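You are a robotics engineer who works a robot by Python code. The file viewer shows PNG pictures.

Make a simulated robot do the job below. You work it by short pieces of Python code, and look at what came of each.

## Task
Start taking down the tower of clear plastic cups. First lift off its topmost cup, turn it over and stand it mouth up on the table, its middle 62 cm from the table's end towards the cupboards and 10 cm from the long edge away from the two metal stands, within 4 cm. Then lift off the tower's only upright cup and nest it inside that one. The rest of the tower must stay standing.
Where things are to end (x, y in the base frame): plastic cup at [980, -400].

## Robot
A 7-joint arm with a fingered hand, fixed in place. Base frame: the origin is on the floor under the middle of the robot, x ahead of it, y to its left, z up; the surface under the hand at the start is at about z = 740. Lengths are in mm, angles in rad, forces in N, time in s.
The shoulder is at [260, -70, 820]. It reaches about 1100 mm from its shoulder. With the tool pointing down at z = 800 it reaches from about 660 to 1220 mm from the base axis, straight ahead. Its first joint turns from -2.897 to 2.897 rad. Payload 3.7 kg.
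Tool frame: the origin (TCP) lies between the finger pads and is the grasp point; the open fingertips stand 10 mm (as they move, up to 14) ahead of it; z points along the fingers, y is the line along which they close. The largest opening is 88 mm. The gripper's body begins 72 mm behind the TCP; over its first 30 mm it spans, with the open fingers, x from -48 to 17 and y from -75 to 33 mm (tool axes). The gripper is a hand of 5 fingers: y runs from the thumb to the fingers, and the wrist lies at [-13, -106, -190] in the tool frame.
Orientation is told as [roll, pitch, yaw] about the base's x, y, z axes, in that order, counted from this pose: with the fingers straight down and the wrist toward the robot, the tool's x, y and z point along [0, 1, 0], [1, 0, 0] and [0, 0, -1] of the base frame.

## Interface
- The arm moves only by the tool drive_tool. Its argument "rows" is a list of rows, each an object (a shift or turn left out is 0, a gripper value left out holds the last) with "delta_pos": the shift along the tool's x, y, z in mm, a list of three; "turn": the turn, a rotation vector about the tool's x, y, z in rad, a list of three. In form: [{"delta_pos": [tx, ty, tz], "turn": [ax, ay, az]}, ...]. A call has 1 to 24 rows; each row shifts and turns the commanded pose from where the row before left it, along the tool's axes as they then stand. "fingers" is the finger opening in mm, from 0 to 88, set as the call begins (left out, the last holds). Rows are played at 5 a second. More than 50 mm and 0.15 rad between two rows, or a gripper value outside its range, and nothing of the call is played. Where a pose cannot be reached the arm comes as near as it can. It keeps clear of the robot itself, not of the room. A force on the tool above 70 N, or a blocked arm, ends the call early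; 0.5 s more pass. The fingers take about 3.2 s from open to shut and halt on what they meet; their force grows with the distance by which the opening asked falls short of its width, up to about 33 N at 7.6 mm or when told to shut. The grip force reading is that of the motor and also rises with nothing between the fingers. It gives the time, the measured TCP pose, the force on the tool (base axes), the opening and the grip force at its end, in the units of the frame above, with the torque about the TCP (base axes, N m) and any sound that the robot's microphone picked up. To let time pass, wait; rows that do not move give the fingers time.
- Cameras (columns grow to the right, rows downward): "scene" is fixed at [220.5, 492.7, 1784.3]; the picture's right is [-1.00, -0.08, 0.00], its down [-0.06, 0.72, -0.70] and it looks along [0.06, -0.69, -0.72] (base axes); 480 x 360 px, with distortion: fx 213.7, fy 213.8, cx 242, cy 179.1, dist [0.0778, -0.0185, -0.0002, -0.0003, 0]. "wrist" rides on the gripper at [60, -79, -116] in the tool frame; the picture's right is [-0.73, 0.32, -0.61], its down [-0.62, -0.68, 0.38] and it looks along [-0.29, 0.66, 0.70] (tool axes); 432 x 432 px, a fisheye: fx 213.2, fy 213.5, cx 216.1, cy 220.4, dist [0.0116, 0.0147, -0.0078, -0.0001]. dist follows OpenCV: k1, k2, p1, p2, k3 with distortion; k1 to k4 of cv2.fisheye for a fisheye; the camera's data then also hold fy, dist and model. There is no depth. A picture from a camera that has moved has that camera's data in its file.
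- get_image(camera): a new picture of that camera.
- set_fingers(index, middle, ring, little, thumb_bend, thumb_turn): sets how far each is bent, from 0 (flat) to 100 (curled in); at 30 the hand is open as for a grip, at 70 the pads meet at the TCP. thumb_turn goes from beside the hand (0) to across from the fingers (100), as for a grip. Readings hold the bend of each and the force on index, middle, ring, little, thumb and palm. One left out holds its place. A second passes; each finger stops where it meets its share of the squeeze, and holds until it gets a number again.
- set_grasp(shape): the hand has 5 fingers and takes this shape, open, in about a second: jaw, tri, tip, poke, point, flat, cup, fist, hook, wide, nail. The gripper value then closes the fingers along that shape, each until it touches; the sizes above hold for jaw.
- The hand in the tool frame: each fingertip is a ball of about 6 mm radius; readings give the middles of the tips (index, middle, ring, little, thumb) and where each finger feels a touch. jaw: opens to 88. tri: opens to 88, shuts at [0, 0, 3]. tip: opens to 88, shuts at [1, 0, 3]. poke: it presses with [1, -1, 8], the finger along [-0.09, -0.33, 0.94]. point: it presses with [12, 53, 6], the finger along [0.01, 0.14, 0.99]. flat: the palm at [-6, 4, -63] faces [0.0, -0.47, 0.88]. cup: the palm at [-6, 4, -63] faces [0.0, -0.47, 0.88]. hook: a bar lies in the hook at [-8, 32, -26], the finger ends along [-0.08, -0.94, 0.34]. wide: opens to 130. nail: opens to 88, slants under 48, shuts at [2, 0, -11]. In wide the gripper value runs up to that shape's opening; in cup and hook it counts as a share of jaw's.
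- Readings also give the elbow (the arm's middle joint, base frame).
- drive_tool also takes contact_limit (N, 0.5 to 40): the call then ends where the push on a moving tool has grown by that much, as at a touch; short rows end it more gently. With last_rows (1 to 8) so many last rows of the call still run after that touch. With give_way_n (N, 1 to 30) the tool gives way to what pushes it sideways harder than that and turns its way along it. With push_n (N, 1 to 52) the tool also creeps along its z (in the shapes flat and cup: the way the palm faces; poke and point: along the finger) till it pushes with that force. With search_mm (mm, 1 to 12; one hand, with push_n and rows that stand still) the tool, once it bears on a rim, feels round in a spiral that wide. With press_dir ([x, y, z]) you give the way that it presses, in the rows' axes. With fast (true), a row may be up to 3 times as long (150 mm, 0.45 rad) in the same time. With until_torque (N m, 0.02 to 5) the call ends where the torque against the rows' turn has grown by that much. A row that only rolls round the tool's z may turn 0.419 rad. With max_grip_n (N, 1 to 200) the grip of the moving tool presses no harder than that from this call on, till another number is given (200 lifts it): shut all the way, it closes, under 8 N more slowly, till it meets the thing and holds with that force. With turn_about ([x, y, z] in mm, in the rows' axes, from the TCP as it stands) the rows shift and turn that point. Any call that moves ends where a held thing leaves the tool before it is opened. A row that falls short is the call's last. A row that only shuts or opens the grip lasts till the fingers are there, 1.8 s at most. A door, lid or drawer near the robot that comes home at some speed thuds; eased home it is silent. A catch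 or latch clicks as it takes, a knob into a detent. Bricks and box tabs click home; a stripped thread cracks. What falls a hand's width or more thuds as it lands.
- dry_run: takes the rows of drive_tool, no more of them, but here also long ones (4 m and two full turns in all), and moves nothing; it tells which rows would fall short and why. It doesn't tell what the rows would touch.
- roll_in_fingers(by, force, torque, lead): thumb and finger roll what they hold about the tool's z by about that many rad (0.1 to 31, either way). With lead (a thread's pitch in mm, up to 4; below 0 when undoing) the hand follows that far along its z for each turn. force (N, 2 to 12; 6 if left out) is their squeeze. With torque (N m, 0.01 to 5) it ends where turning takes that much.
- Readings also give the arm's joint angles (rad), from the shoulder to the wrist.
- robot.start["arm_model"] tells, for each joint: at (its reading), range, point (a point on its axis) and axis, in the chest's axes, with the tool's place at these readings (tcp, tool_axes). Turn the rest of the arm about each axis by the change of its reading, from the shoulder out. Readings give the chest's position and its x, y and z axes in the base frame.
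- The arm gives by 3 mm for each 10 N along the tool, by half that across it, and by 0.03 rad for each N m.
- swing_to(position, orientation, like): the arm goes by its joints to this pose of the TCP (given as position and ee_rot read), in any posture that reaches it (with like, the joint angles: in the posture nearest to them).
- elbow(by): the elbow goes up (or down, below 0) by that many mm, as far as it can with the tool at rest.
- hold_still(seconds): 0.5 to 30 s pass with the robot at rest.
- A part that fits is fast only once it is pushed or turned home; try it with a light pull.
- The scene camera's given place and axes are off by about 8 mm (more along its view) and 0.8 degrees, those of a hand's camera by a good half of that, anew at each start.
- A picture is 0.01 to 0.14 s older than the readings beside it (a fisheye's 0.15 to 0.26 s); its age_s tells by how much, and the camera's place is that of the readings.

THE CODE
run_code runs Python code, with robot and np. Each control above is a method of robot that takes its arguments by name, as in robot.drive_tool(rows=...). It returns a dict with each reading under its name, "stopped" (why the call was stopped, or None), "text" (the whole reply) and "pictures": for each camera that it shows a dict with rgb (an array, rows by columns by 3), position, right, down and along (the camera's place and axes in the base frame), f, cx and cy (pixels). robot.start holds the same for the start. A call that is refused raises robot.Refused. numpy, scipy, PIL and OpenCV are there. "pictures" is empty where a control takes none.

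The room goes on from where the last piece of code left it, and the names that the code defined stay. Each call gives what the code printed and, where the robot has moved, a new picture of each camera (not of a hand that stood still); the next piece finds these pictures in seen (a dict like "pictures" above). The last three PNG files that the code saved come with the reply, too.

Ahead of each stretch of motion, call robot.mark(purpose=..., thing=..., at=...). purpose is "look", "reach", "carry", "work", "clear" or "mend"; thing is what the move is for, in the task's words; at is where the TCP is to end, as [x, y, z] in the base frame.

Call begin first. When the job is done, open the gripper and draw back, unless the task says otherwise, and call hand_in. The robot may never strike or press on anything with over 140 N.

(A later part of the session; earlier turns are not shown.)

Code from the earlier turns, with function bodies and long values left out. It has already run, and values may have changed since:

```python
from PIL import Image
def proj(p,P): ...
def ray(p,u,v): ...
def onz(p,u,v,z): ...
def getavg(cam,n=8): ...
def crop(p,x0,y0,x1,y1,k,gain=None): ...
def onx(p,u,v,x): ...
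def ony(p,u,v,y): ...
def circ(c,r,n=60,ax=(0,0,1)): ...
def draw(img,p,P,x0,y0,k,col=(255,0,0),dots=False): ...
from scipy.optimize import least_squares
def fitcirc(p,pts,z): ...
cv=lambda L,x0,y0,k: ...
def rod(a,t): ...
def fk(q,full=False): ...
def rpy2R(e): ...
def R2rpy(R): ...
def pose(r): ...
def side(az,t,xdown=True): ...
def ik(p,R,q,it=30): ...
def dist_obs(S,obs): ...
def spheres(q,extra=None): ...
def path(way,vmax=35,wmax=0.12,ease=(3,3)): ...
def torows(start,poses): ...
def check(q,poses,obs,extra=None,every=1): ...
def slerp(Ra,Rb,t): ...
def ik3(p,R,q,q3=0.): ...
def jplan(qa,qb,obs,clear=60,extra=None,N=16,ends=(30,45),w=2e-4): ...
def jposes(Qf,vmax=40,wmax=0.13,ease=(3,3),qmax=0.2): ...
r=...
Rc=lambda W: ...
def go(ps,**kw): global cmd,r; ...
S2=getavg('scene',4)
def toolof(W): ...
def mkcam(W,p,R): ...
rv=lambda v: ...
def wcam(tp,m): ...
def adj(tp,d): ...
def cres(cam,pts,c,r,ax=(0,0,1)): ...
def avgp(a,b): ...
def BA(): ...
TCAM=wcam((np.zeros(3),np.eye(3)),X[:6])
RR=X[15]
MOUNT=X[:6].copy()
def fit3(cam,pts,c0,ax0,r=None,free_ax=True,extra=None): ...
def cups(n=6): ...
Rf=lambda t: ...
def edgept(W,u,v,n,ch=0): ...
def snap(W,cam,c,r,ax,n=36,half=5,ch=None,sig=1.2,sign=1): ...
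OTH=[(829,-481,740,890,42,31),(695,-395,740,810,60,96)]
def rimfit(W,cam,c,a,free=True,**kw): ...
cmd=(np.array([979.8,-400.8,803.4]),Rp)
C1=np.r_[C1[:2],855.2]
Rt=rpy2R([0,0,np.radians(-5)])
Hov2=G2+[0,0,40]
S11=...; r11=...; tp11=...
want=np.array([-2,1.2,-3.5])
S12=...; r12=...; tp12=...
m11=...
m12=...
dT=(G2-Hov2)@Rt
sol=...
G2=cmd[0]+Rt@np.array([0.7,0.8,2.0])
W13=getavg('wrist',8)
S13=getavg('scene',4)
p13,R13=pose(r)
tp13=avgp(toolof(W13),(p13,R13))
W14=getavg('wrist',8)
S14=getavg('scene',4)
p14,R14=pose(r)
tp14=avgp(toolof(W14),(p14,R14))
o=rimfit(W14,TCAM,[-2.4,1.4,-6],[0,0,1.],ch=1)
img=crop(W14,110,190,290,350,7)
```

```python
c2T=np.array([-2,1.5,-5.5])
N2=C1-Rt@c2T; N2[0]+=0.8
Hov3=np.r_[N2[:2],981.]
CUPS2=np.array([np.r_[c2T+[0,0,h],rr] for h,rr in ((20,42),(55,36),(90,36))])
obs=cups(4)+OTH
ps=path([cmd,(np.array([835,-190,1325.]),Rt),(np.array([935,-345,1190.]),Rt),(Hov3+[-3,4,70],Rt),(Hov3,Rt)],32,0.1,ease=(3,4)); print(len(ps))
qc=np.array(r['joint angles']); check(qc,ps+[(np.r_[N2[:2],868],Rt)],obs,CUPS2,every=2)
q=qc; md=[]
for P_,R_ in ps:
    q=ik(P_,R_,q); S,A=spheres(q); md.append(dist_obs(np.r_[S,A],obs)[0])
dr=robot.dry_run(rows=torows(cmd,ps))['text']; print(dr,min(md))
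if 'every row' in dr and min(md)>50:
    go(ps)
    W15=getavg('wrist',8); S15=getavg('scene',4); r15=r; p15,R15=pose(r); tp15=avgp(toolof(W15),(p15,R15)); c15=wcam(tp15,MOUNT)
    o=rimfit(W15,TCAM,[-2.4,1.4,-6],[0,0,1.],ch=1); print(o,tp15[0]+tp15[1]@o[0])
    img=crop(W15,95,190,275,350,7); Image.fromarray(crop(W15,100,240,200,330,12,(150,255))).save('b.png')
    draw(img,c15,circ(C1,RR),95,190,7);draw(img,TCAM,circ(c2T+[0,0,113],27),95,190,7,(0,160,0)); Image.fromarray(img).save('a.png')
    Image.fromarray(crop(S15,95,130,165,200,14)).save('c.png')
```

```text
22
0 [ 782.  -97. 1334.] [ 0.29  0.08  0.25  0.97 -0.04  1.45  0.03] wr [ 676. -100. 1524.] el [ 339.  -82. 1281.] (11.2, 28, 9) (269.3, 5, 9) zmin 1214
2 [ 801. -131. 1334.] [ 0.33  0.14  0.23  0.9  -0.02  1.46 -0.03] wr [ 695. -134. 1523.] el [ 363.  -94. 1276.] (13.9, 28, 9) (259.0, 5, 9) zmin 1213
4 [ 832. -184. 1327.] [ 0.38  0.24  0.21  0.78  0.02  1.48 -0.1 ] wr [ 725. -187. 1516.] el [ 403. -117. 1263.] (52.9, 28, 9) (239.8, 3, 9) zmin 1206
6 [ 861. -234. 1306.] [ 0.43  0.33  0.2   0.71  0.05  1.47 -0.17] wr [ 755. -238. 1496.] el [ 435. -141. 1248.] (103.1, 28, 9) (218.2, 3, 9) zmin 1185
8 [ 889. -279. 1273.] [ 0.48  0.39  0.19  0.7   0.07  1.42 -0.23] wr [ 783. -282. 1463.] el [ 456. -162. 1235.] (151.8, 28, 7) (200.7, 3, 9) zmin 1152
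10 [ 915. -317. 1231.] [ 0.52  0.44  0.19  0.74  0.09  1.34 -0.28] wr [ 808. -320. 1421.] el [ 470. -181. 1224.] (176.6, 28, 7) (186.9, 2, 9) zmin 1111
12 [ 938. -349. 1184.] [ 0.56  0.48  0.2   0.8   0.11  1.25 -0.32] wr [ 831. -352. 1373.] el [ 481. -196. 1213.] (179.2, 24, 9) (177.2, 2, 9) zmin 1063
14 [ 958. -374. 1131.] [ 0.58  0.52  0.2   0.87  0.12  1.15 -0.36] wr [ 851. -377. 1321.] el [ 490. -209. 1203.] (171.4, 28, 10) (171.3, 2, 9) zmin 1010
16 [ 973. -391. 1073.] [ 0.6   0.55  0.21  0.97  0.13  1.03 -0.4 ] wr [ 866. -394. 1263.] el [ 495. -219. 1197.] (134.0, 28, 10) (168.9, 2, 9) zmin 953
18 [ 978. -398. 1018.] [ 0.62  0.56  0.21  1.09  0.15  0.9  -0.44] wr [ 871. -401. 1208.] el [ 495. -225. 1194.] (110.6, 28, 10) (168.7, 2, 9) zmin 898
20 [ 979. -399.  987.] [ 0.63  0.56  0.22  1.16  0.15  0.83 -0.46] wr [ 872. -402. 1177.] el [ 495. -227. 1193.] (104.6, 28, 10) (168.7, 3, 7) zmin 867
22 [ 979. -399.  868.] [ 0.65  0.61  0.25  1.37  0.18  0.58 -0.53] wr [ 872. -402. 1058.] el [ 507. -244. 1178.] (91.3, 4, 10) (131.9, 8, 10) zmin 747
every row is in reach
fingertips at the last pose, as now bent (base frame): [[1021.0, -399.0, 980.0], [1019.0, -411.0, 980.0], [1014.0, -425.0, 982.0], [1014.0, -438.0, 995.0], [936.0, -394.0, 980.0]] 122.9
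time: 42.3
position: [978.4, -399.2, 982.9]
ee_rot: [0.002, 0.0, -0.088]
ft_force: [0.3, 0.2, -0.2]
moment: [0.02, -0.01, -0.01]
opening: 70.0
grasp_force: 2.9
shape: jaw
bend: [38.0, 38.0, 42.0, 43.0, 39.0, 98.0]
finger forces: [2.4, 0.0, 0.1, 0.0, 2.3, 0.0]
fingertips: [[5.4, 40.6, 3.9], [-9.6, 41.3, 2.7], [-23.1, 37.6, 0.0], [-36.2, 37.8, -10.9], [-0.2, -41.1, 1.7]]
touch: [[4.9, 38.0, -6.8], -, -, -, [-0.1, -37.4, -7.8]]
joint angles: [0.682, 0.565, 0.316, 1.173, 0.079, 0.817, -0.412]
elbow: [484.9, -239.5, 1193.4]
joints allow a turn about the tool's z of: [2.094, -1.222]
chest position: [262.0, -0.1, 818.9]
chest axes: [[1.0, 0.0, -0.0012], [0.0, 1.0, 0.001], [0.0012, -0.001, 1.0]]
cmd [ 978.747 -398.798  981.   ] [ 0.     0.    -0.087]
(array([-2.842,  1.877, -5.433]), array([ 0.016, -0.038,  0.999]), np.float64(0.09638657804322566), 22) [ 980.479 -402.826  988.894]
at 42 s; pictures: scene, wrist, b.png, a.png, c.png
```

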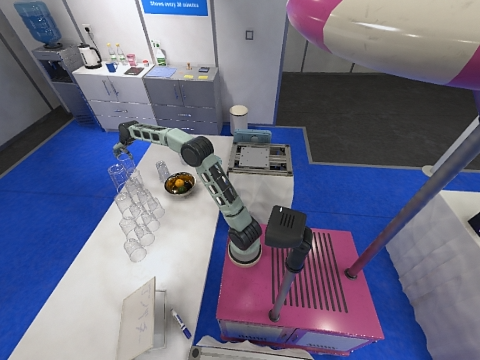

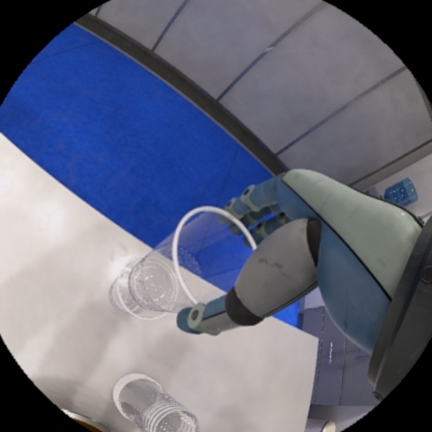

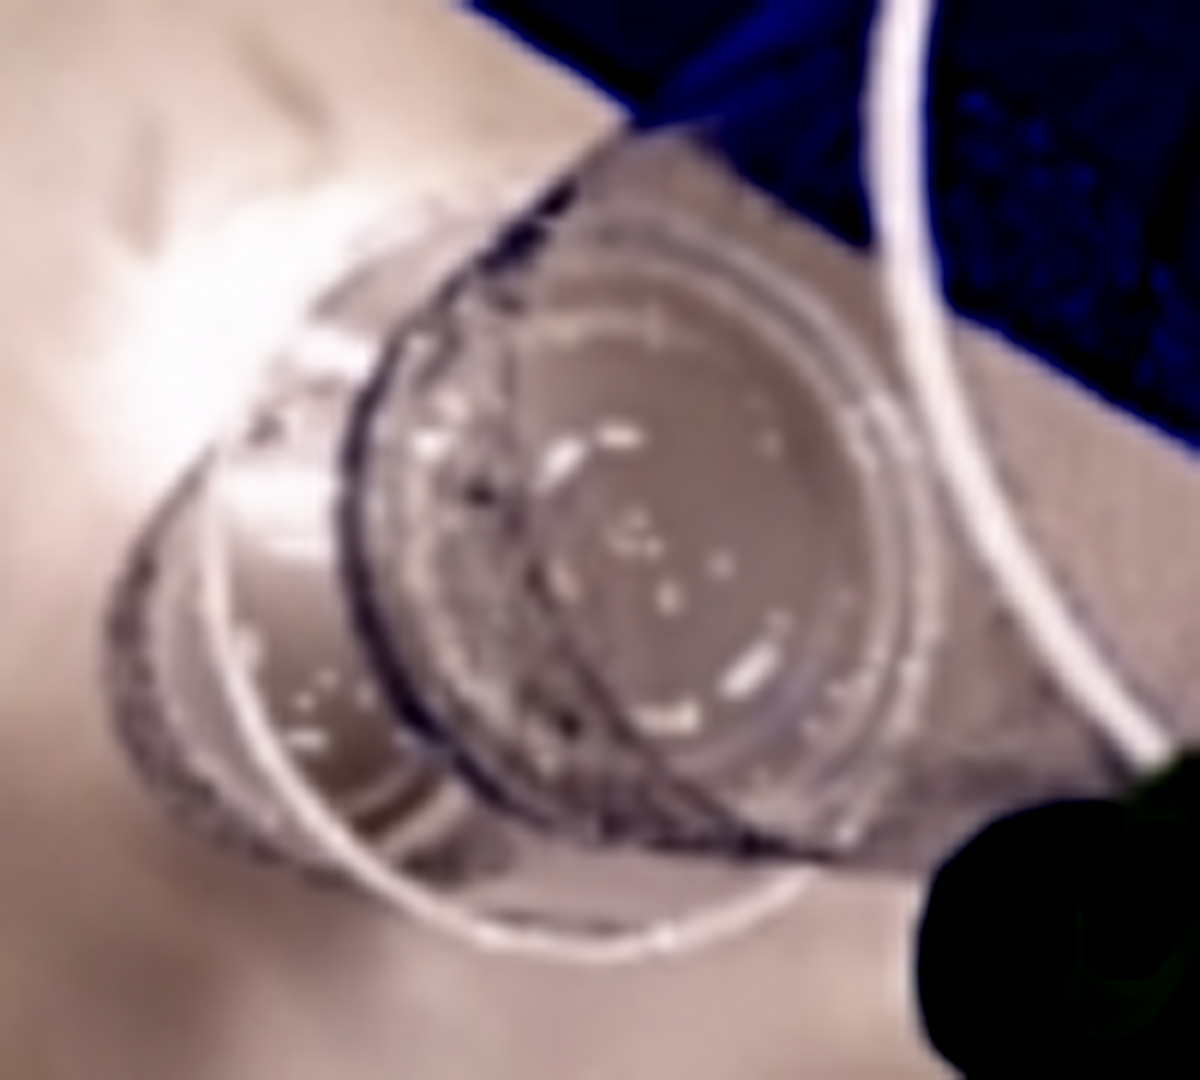

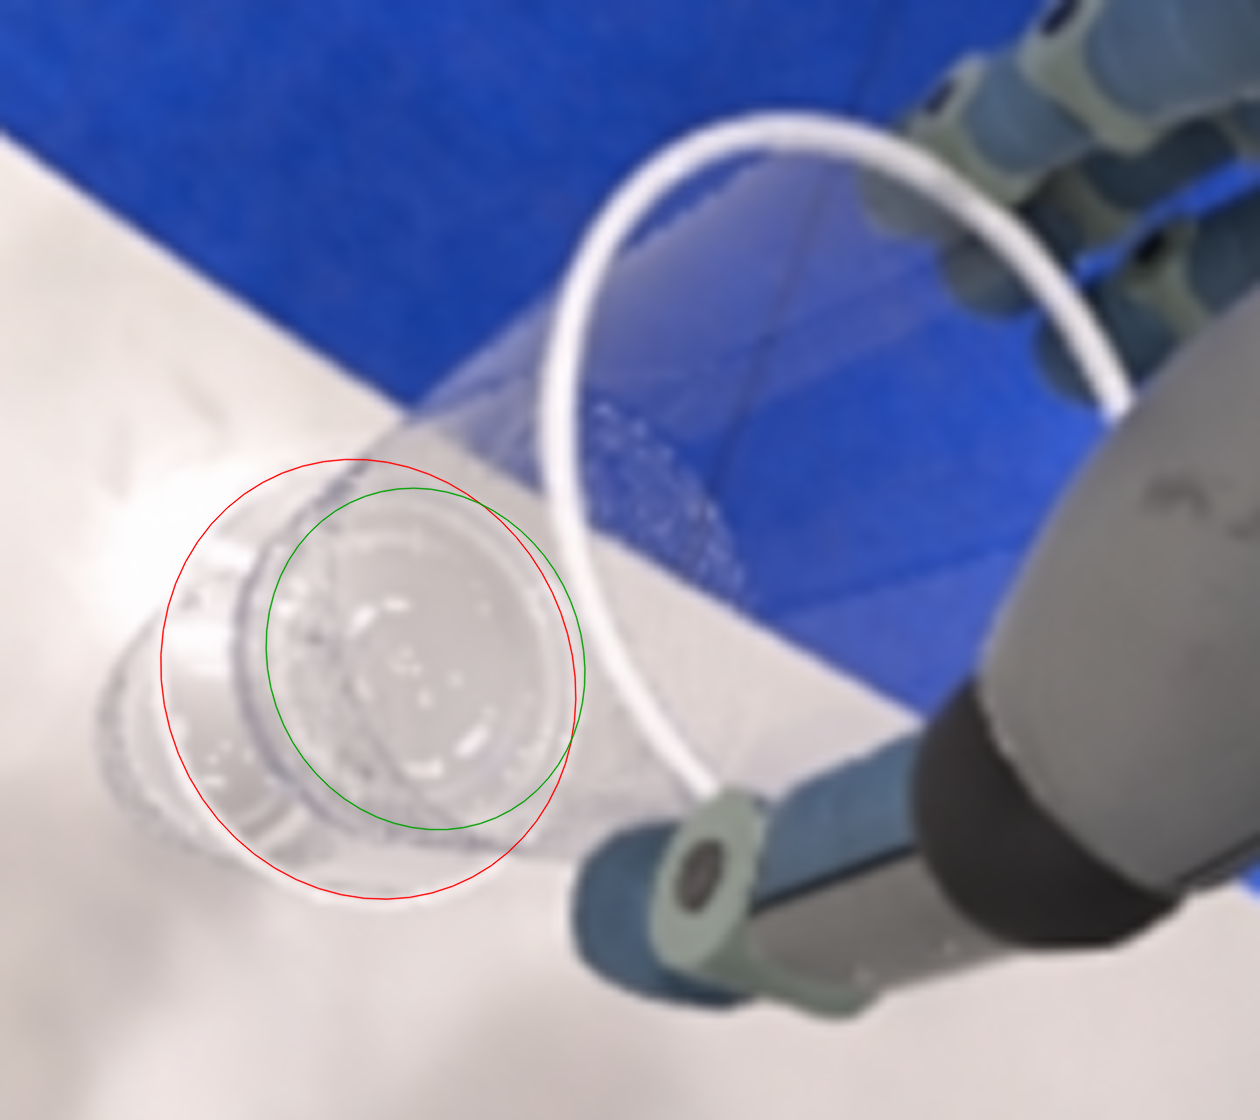

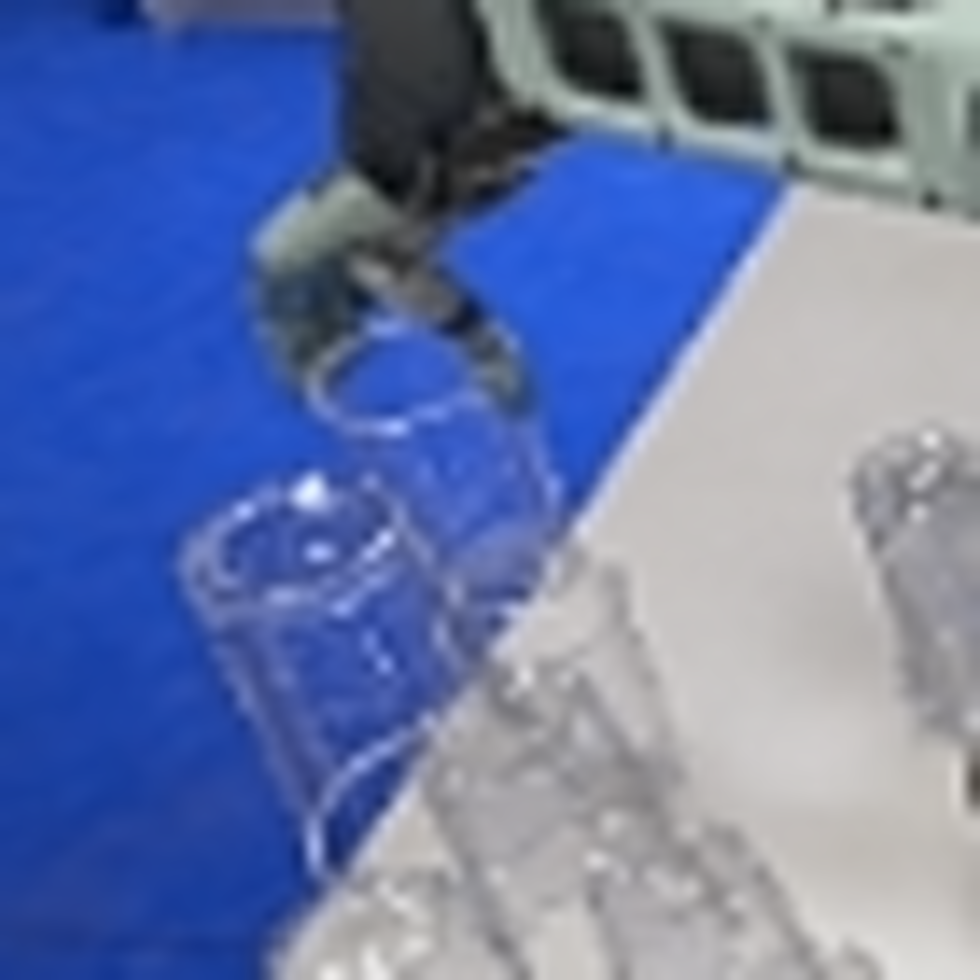

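```python
lo=cv([(212,500),(212,600),(240,715),(300,810),(400,895),(500,938),(600,950),(700,930),(790,888)],100,240,12)
print('lower rim',fitcirc(c15,lo,855.2))
bs=cv([(400,340),(362,410),(345,500),(358,600),(405,705),(480,785),(560,825),(640,838),(780,800),(860,710),(890,600),(872,455),(810,355),(730,290),(650,262)],100,240,12)
zr=tp15[0][2]+5.7
for d in (108,111,113): print('base',d,fitcirc(c15,bs,zr-d))
print('ledge',fitcirc(c15,cv([(620,205),(700,232),(800,300),(880,405),(922,520),(925,630),(895,730),(845,830),(520,240)],100,240,12),zr-103))
# wall silhouettes -> axis tilt
sil=cv([(555,290),(480,350),(410,415),(340,480),(290,530),(400,838),(470,845),(560,855)],95,190,7)
rimp=snap(W15,TCAM,o[0],RR,o[1],ch=1); rimp=rimp[np.abs(cres(TCAM,rimp,o[0],RR,o[1]))<.5]
def f(x):
    ax=np.array([x[3],x[4],1.]); ax/=np.linalg.norm(ax)
    return np.r_[cres(TCAM,rimp,x[:3],RR,ax)/.3,cres(TCAM,bs,x[:3]+ax*111,x[5],ax)/.8,(x[2]+6.5)/1.,(x[1]-.5)/1.]
sol=least_squares(f,[-2,1,-6,0,0,28],x_scale='jac'); print(sol.x,2*sol.cost)
ax=np.r_[sol.x[3:5],1]; ax/=np.linalg.norm(ax); rimT=sol.x[:3]; bT=rimT+ax*111
print(tp15[0]+tp15[1]@rimT,tp15[0]+tp15[1]@bT)
```

```text
lower rim (array([ 978.221, -400.76 ,   37.45 ]), np.float64(0.32755042141538837))
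base 108 (array([ 974.855, -396.552,   25.992]), np.float64(0.6473997222405501))
base 111 (array([ 975.769, -397.419,   26.359]), np.float64(0.6565509565178083))
base 113 (array([ 976.378, -397.997,   26.604]), np.float64(0.66265177942579))
ledge (array([ 971.748, -394.936,   29.989]), np.float64(1.4905998342961944))
[-2.512  0.904 -6.376  0.038 -0.04  26.646] 14.959411943570501
[ 979.538 -402.413  989.837] [ 975.523 -397.719  879.009]
at 42 s; pictures: none, as the robot has not moved
```

```python
aw=Rt@ax; k=np.cross(aw,[0,0,-1.]); Rn=rv(k*0.9)@Rt; print(Rn@ax)
err=tp15[0]-cmd[0]; print(err)
L1=np.array([978.4,-400.8])
mid=(rimT+bT)/2; Nxy=L1-(Rn@mid)[:2]-err[:2]; print(Nxy)
ps=[(np.r_[cmd[0][:2]*.5+Nxy*.5,977.],slerp(Rt,Rn,.5)),(np.r_[Nxy,970.],Rn)]+[(np.r_[Nxy,z],Rn) for z in (962,953,943,933,923,914,908)]
go(ps)
W16=getavg('wrist',8); r16=r; p16,R16=pose(r); tp16=avgp(toolof(W16),(p16,R16)); c16=wcam(tp16,MOUNT)
img=crop(W16,95,190,275,350,7); Image.fromarray(crop(W16,105,215,235,335,9,(120,255))).save('b.png')
draw(img,c16,circ(np.r_[L1,855.2],RR),95,190,7); Image.fromarray(img).save('a.png')
```

```text
[-0.004  0.004 -1.   ]
[ 0.115 -1.025  2.464]
[ 978.021 -397.66 ]
time: 44.5
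position: [978.1, -397.4, 909.5]
ee_rot: [-0.034, -0.037, -0.087]
ft_force: [0.4, -0.6, -0.6]
moment: [0.02, -0.01, 0.0]
opening: 67.8
grasp_force: 2.7
shape: jaw
bend: [38.0, 39.0, 43.0, 44.0, 40.0, 99.0]
finger forces: [2.4, 0.1, 0.1, 0.0, 2.5, 0.0]
fingertips: [[5.0, 40.9, 3.4], [-9.4, 39.7, 2.7], [-22.9, 36.2, -0.5], [-36.3, 36.9, -10.6], [0.1, -40.3, 1.0]]
touch: [[5.4, 37.7, -7.5], -, -, -, [0.1, -35.8, -7.9]]
joint angles: [0.695, 0.569, 0.323, 1.358, 0.084, 0.588, -0.456]
elbow: [487.3, -243.8, 1193.1]
joints allow a turn about the tool's z of: [2.443, -1.571]
chest position: [262.0, -0.1, 818.9]
chest axes: [[1.0, 0.0, -0.0012], [0.0, 1.0, 0.001], [0.0012, -0.001, 1.0]]
cmd [ 978.021 -397.66   908.   ] [-0.034 -0.036 -0.087]
at 45 s; pictures: scene, wrist, b.png, a.png
```

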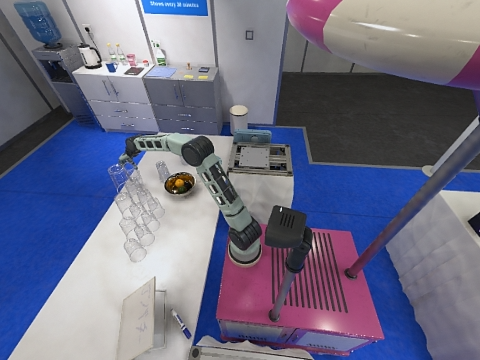

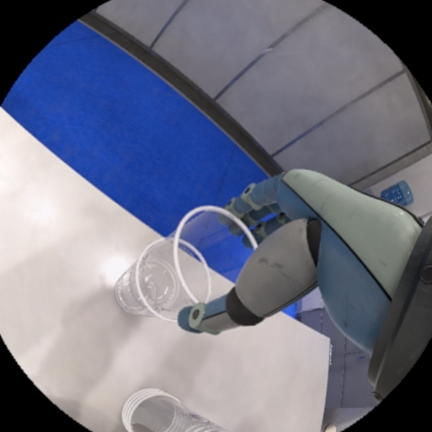

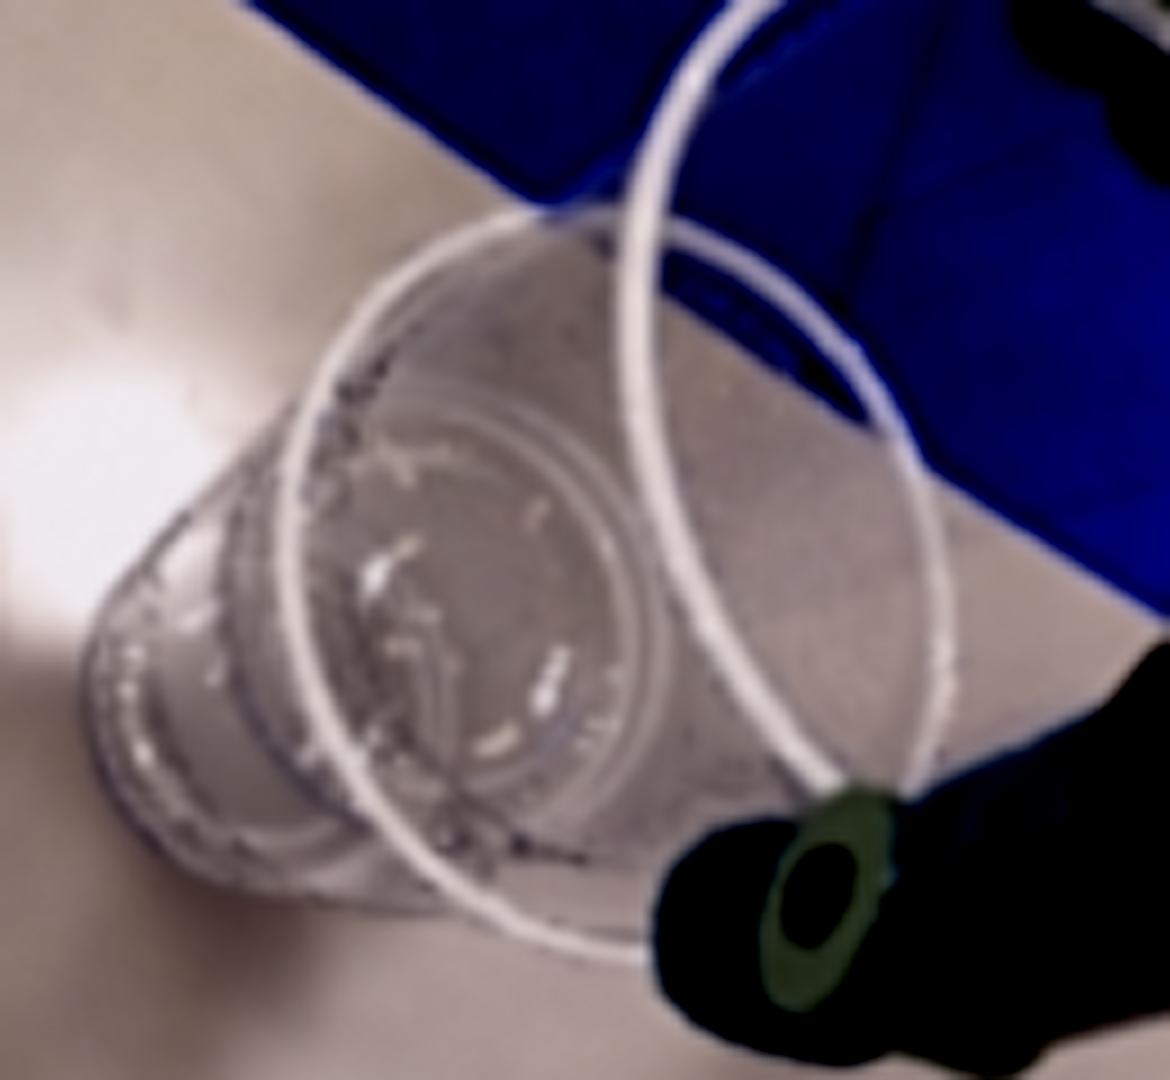

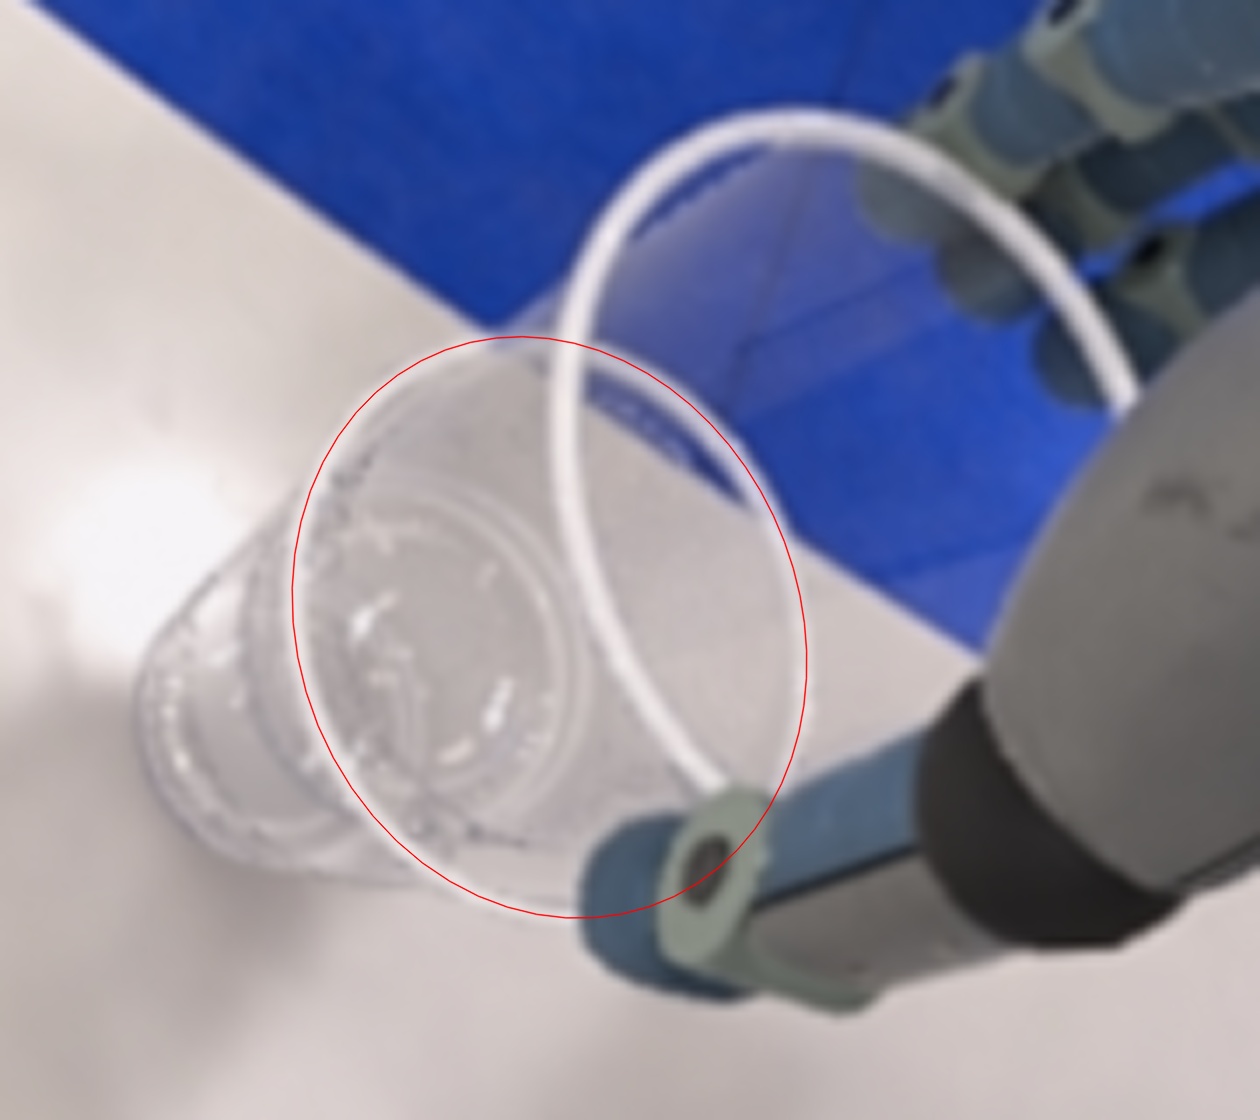

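```python
lo=rimfit(W16,c16,np.r_[L1,855.2],[0,0,1.],free=False,ch=1); print(lo)
rimp=snap(W16,TCAM,o[0],RR,o[1],ch=1); o=rimfit(W16,TCAM,o[0],o[1],ch=1); rimp=rimp[np.abs(cres(TCAM,rimp,o[0],RR,o[1]))<.5]
bs=cv([(245,470),(222,560),(232,660),(270,750),(340,815),(520,815),(600,750),(635,650),(615,545),(560,465),(490,420)],105,215,9)
sol=least_squares(f,[-2,1,-6,0,0,27],x_scale='jac'); ax=np.r_[sol.x[3:5],1]; ax/=np.linalg.norm(ax); rimT=sol.x[:3]; bT=rimT+ax*111
rw,bw=tp16[0]+tp16[1]@rimT,tp16[0]+tp16[1]@bT; print(sol.x,rw,bw)
corr=np.clip(lo[0][:2]-(0.65*rw+0.35*bw)[:2],-2,2); print(corr)
Nxy=cmd[0][:2]+corr
go([(np.r_[Nxy,z],Rn) for z in (904,899,894,889,884,879.5,875.5,872.5,870.5,869.5)],contact_limit=2)
W17=getavg('wrist',8); r17=r; p17,R17=pose(r); tp17=avgp(toolof(W17),(p17,R17)); c17=wcam(tp17,MOUNT)
img=crop(W17,105,190,285,350,7); Image.fromarray(img).save('b.png')
```

```text
(array([ 978.728, -401.57 ,  853.413]), array([0., 0., 1.]), np.float64(0.2464533542272137), 26)
[-2.719  1.416 -6.815  0.041 -0.029 26.845] [ 979.449 -400.317  917.46 ] [ 980.451 -399.664  806.467]
[-1.071 -1.481]
time: 46.8
position: [975.3, -398.2, 872.0]
ee_rot: [-0.034, -0.037, -0.087]
ft_force: [-0.2, 0.7, -0.5]
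moment: [-0.01, -0.01, 0.01]
opening: 70.0
grasp_force: 3.1
shape: jaw
bend: [38.0, 39.0, 43.0, 44.0, 38.0, 98.0]
finger forces: [2.4, 0.0, 0.1, 0.0, 2.5, 0.1]
fingertips: [[5.0, 40.9, 3.4], [-9.4, 39.7, 2.7], [-22.9, 36.2, -0.5], [-36.3, 36.9, -10.6], [0.4, -41.3, 2.7]]
touch: [[5.1, 37.5, -6.8], -, -, -, [0.3, -36.0, -8.3]]
joint angles: [0.705, 0.593, 0.33, 1.414, 0.089, 0.511, -0.478]
elbow: [492.8, -250.6, 1185.3]
joints allow a turn about the tool's z of: [2.618, -1.745]
chest position: [262.0, -0.1, 818.9]
chest axes: [[1.0, 0.0, -0.0013], [0.0, 1.0, 0.001], [0.0013, -0.001, 1.0]]
cmd [ 976.95  -399.141  869.5  ] [-0.034 -0.036 -0.087]
at 47 s; pictures: scene, wrist, b.png
```

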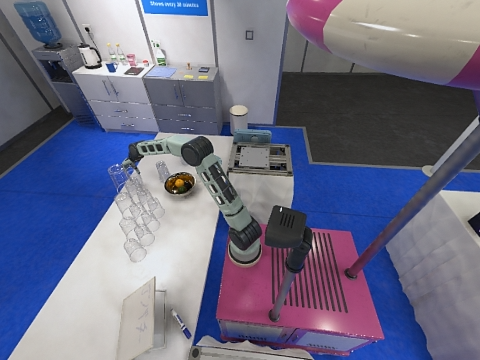

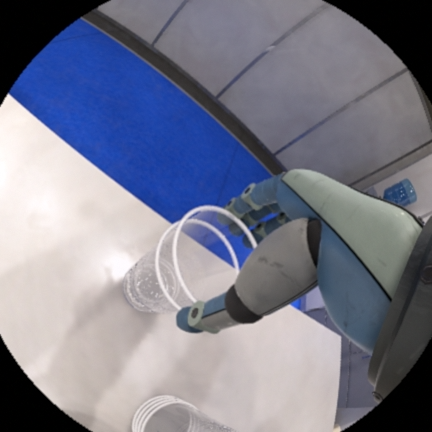

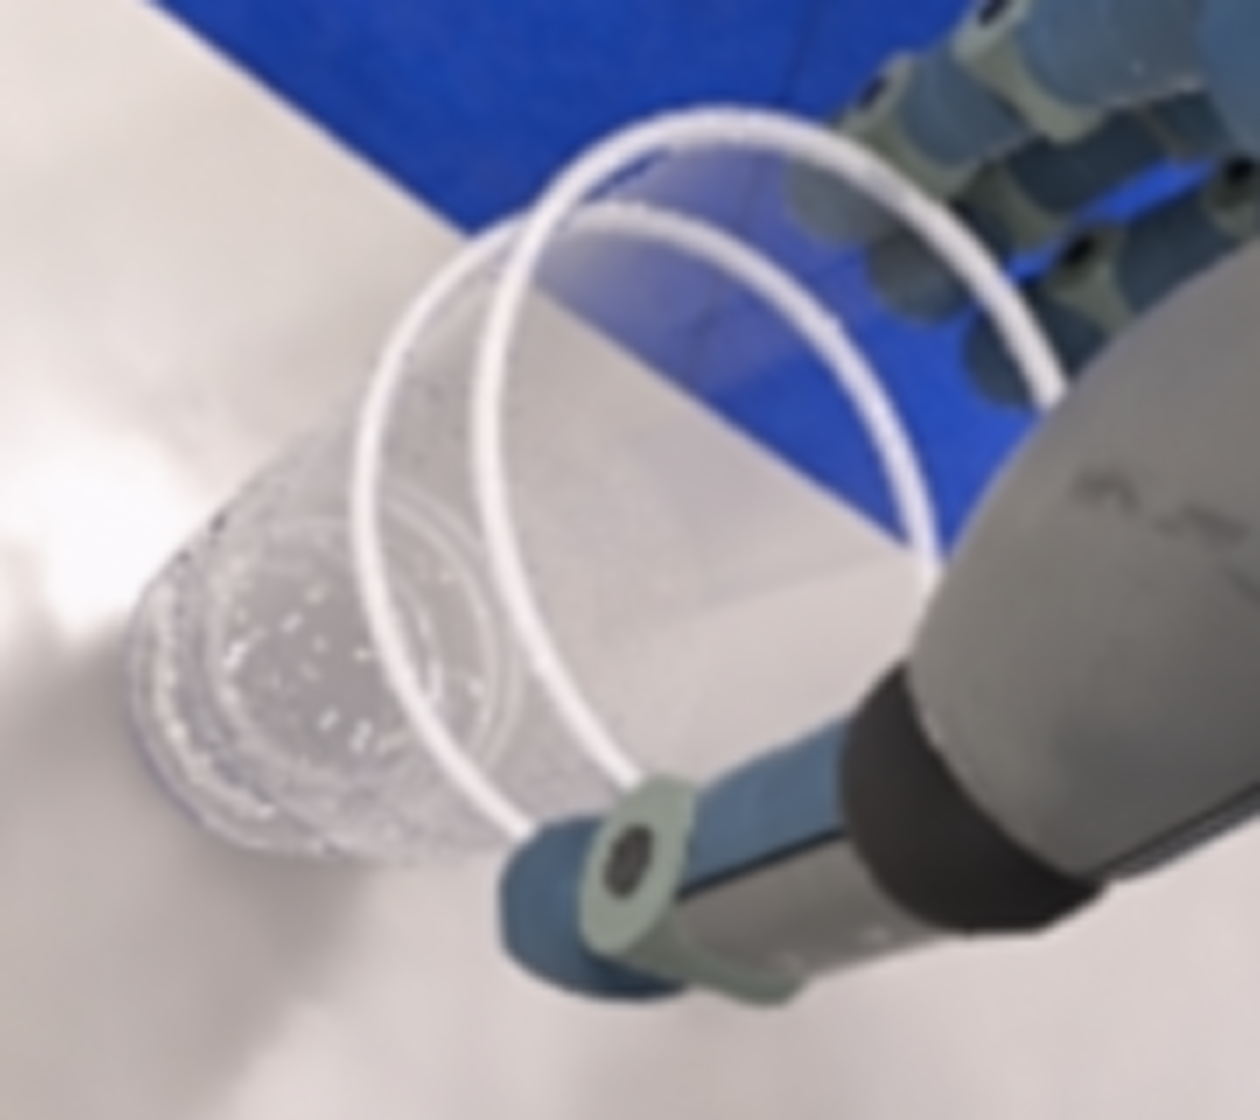

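```python
lo=rimfit(W17,c17,np.r_[L1,854.5],[0,0,1.],free=False,ch=1); loT=(lo[0]-tp17[0])@tp17[1]; print(lo,loT)
dz=float(np.clip(loT[2]-13.8,0,4)); print(dz)
if dz>1: go([(cmd[0]-[0,0,dz*.55],Rn),(cmd[0]-[0,0,dz],Rn)],contact_limit=2)
robot.mark(purpose='clear',thing="the tower's upright cup",at=[965,-405,1020])
go([cmd]*5,fingers=88)
W18=getavg('wrist',8); r18=r; p18,R18=pose(r); tp18=avgp(toolof(W18),(p18,R18)); c18=wcam(tp18,MOUNT)
img=crop(W18,105,190,285,350,7); Image.fromarray(img).save('b.png')
```

```text
(array([ 977.766, -400.156,  855.186]), array([0., 0., 1.]), np.float64(0.3029844149127606), 21) [-1.79   0.836 17.742]
3.9417170171743656
time: 47.5
position: [976.1, -397.9, 867.8]
ee_rot: [-0.034, -0.037, -0.087]
ft_force: [0.8, 0.4, -0.8]
moment: [0.0, -0.01, 0.01]
opening: 70.0
grasp_force: 3.3
shape: jaw
bend: [38.0, 39.0, 43.0, 44.0, 38.0, 98.0]
finger forces: [2.3, 0.1, 0.1, 0.0, 2.6, 0.0]
fingertips: [[5.0, 40.9, 3.4], [-9.4, 39.7, 2.7], [-22.9, 36.2, -0.5], [-36.3, 36.9, -10.6], [0.4, -41.3, 2.7]]
touch: [[4.1, 37.7, -7.0], -, -, -, [-0.1, -35.9, -7.8]]
joint angles: [0.707, 0.597, 0.33, 1.419, 0.089, 0.503, -0.48]
elbow: [495.1, -252.3, 1184.9]
joints allow a turn about the tool's z of: [2.618, -1.745]
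chest position: [262.0, -0.1, 818.9]
chest axes: [[1.0, 0.0, -0.0013], [0.0, 1.0, 0.001], [0.0013, -0.001, 1.0]]
cmd [ 976.95  -399.141  865.558] [-0.034 -0.036 -0.087]
time: 49.5
position: [976.0, -397.8, 867.9]
ee_rot: [-0.034, -0.037, -0.087]
ft_force: [0.4, -0.7, 0.3]
mean force: [0.34, 0.11, 0.1]
moment: [0.01, 0.01, 0.01]
opening: 83.6
grasp_force: 0.1
shape: jaw
bend: [31.0, 30.0, 30.0, 33.0, 32.0, 97.0]
finger forces: [0.0, 0.0, 0.0, 0.0, 0.0, 0.0]
fingertips: [[5.2, 50.4, 2.2], [-8.9, 50.4, 2.6], [-22.6, 49.8, 1.4], [-35.5, 45.5, -15.5], [-0.2, -49.8, 1.0]]
joint angles: [0.707, 0.597, 0.33, 1.419, 0.089, 0.503, -0.48]
elbow: [495.1, -252.3, 1184.9]
joints allow a turn about the tool's z of: [2.618, -1.745]
chest position: [262.0, -0.1, 818.9]
chest axes: [[1.0, 0.0, -0.0012], [0.0, 1.0, 0.001], [0.0012, -0.001, 1.0]]
cmd [ 976.95  -399.141  865.558] [-0.034 -0.036 -0.087]
at 50 s; pictures: scene, wrist, b.png
```

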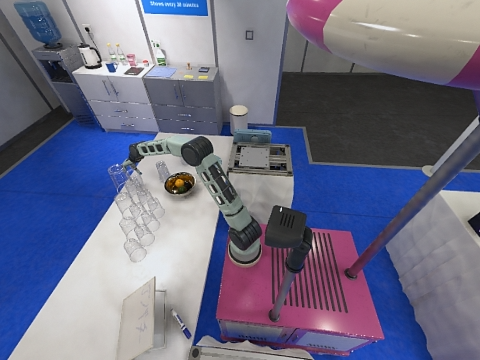

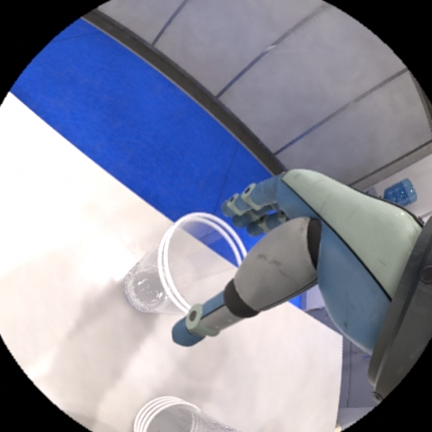

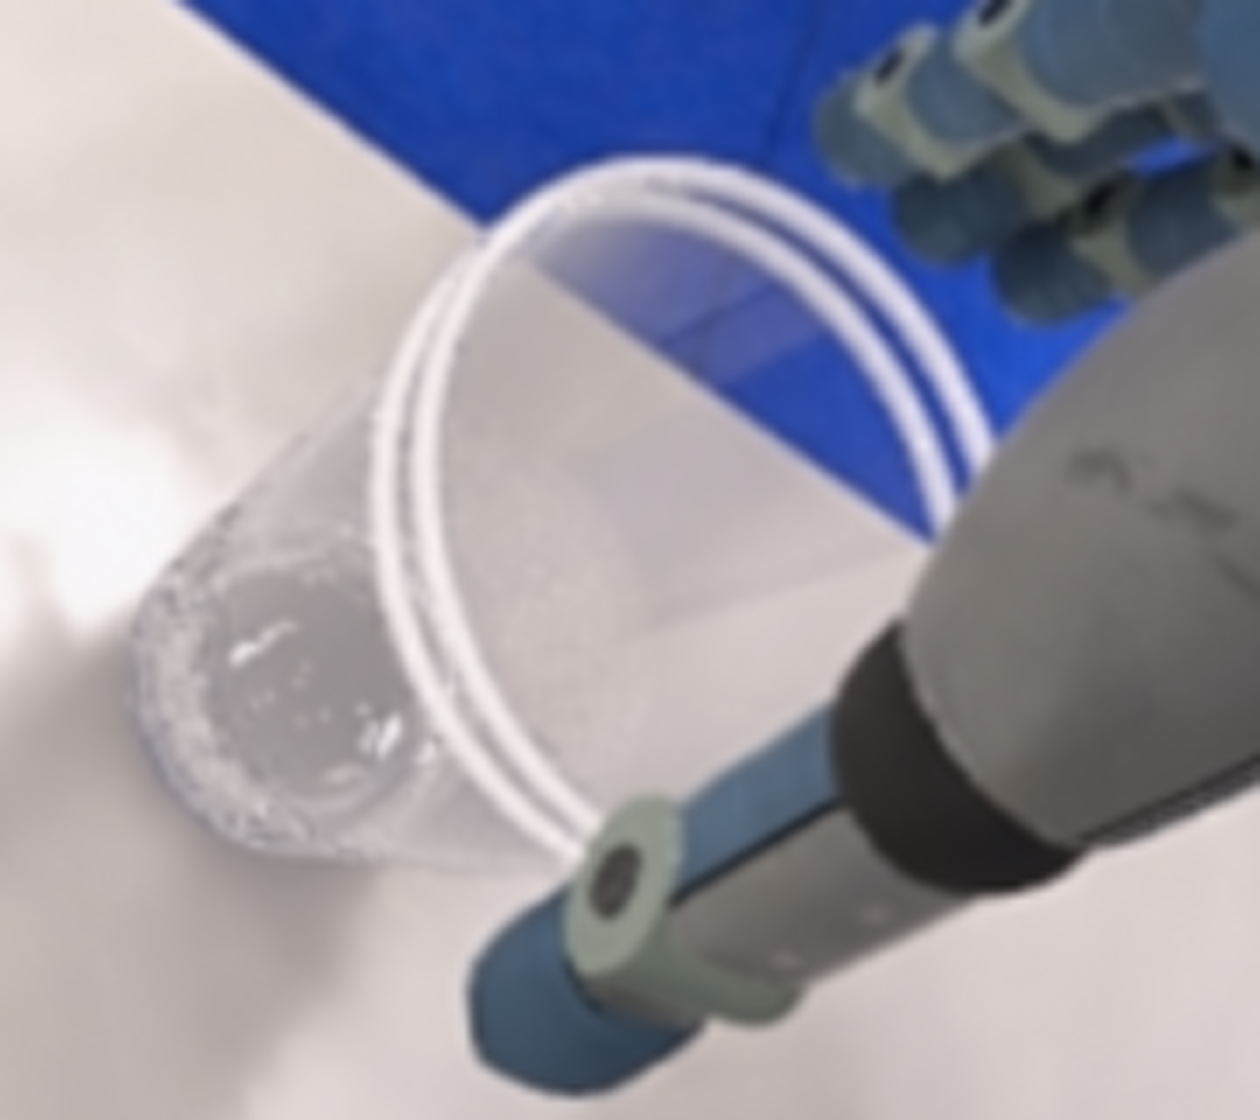

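```python
END=np.array([965,-405,1020.])
go(path([cmd,(cmd[0]+[0,0,45],Rn),(END,Rn)],30,0.1,ease=(2,2)))
W19=getavg('wrist',8); S19=getavg('scene',4); p19,R19=pose(r); tp19=avgp(toolof(W19),(p19,R19)); c19=wcam(tp19,MOUNT)
a=rimfit(W18,c18,np.r_[L1,855.2],[0,0,1.],free=False,ch=1,half=2.5,sig=.8); b=rimfit(W18,c18,np.r_[L1,863],[0,0,1.],free=False,ch=1,half=2.5,sig=.8); print(a,b)
img=crop(W19,60,220,240,432,5); draw(img,c19,circ([980,-400,863],RR),60,220,5); draw(img,c19,circ([829.6,-481,744],RR),60,220,5,(0,160,0)); Image.fromarray(img).save('a.png')
Image.fromarray(np.hstack([crop(S2,85,130,205,270,6),crop(S19,85,130,205,270,6)])).save('c.png')
```

```text
time: 51.6
position: [963.9, -405.3, 1023.2]
ee_rot: [-0.034, -0.037, -0.087]
ft_force: [0.0, -0.4, -0.6]
moment: [0.02, -0.02, 0.04]
opening: 83.6
grasp_force: 0.1
shape: jaw
bend: [31.0, 30.0, 30.0, 33.0, 32.0, 97.0]
finger forces: [0.0, 0.1, 0.0, 0.1, 0.0, 0.1]
fingertips: [[5.2, 50.4, 2.2], [-8.9, 50.4, 2.6], [-22.6, 49.8, 1.4], [-35.5, 45.5, -15.5], [-0.2, -49.8, 1.0]]
joint angles: [0.695, 0.513, 0.309, 1.169, 0.089, 0.829, -0.435]
elbow: [472.4, -231.8, 1207.0]
joints allow a turn about the tool's z of: [2.094, -1.222]
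chest position: [262.0, -0.1, 818.9]
chest axes: [[1.0, 0.0, -0.0012], [0.0, 1.0, 0.001], [0.0012, -0.001, 1.0]]
cmd [ 965. -405. 1020.] [-0.034 -0.036 -0.087]
(array([ 977.83 , -401.161,  855.153]), array([0., 0., 1.]), np.float64(0.14550393059931943), 20) (array([ 977.511, -401.245,  863.544]), array([0., 0., 1.]), np.float64(0.20063083661888698), 24)
at 52 s; pictures: scene, wrist, a.png, c.png
```

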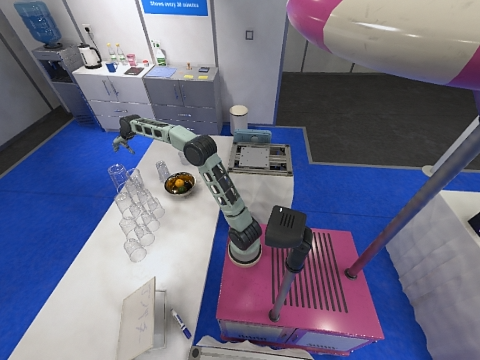

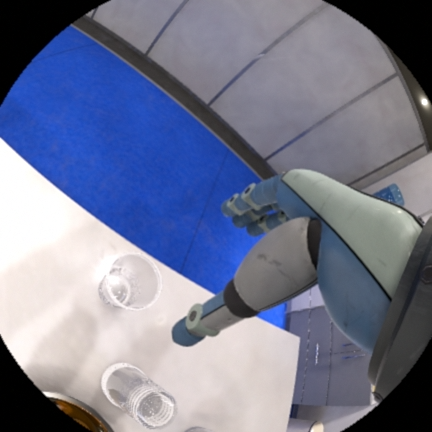

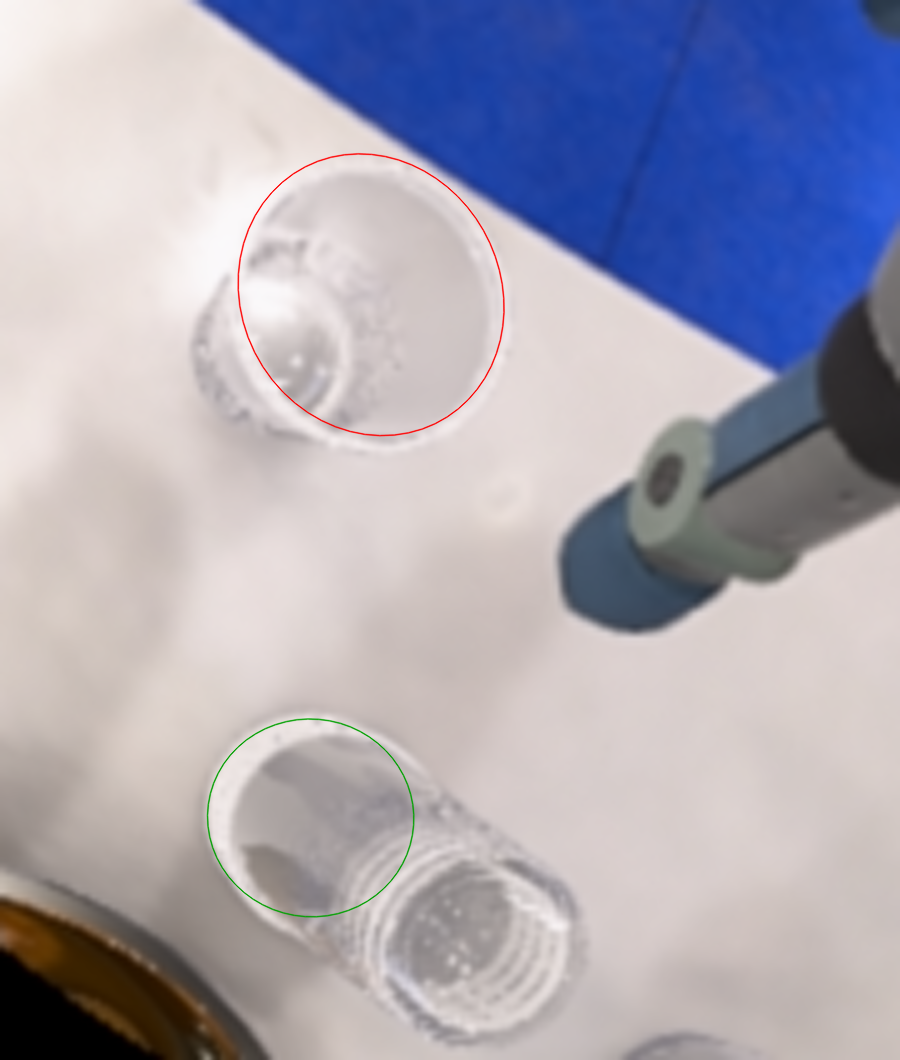

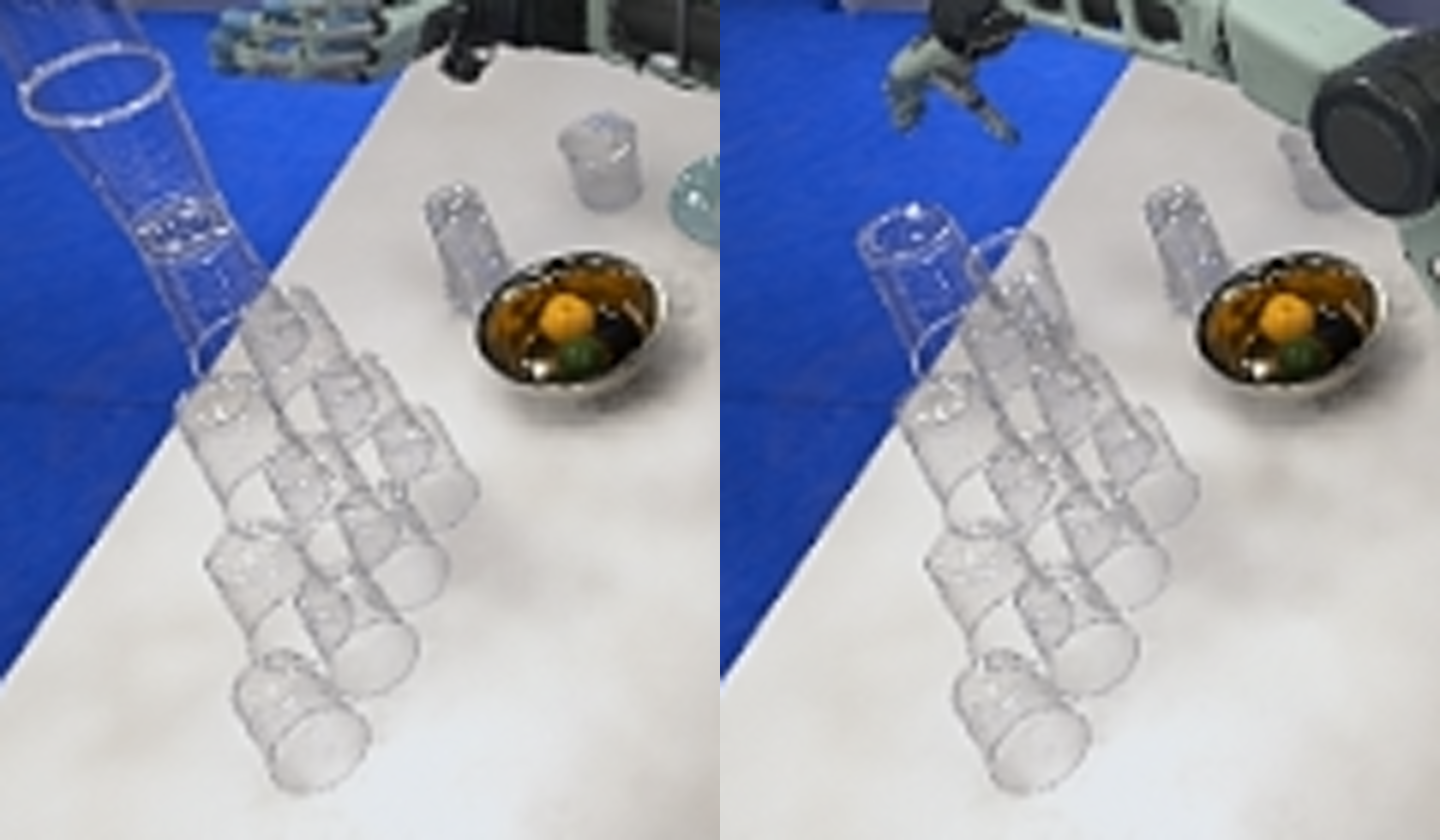

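Request:
hand_in()

```text
Handed in.
```

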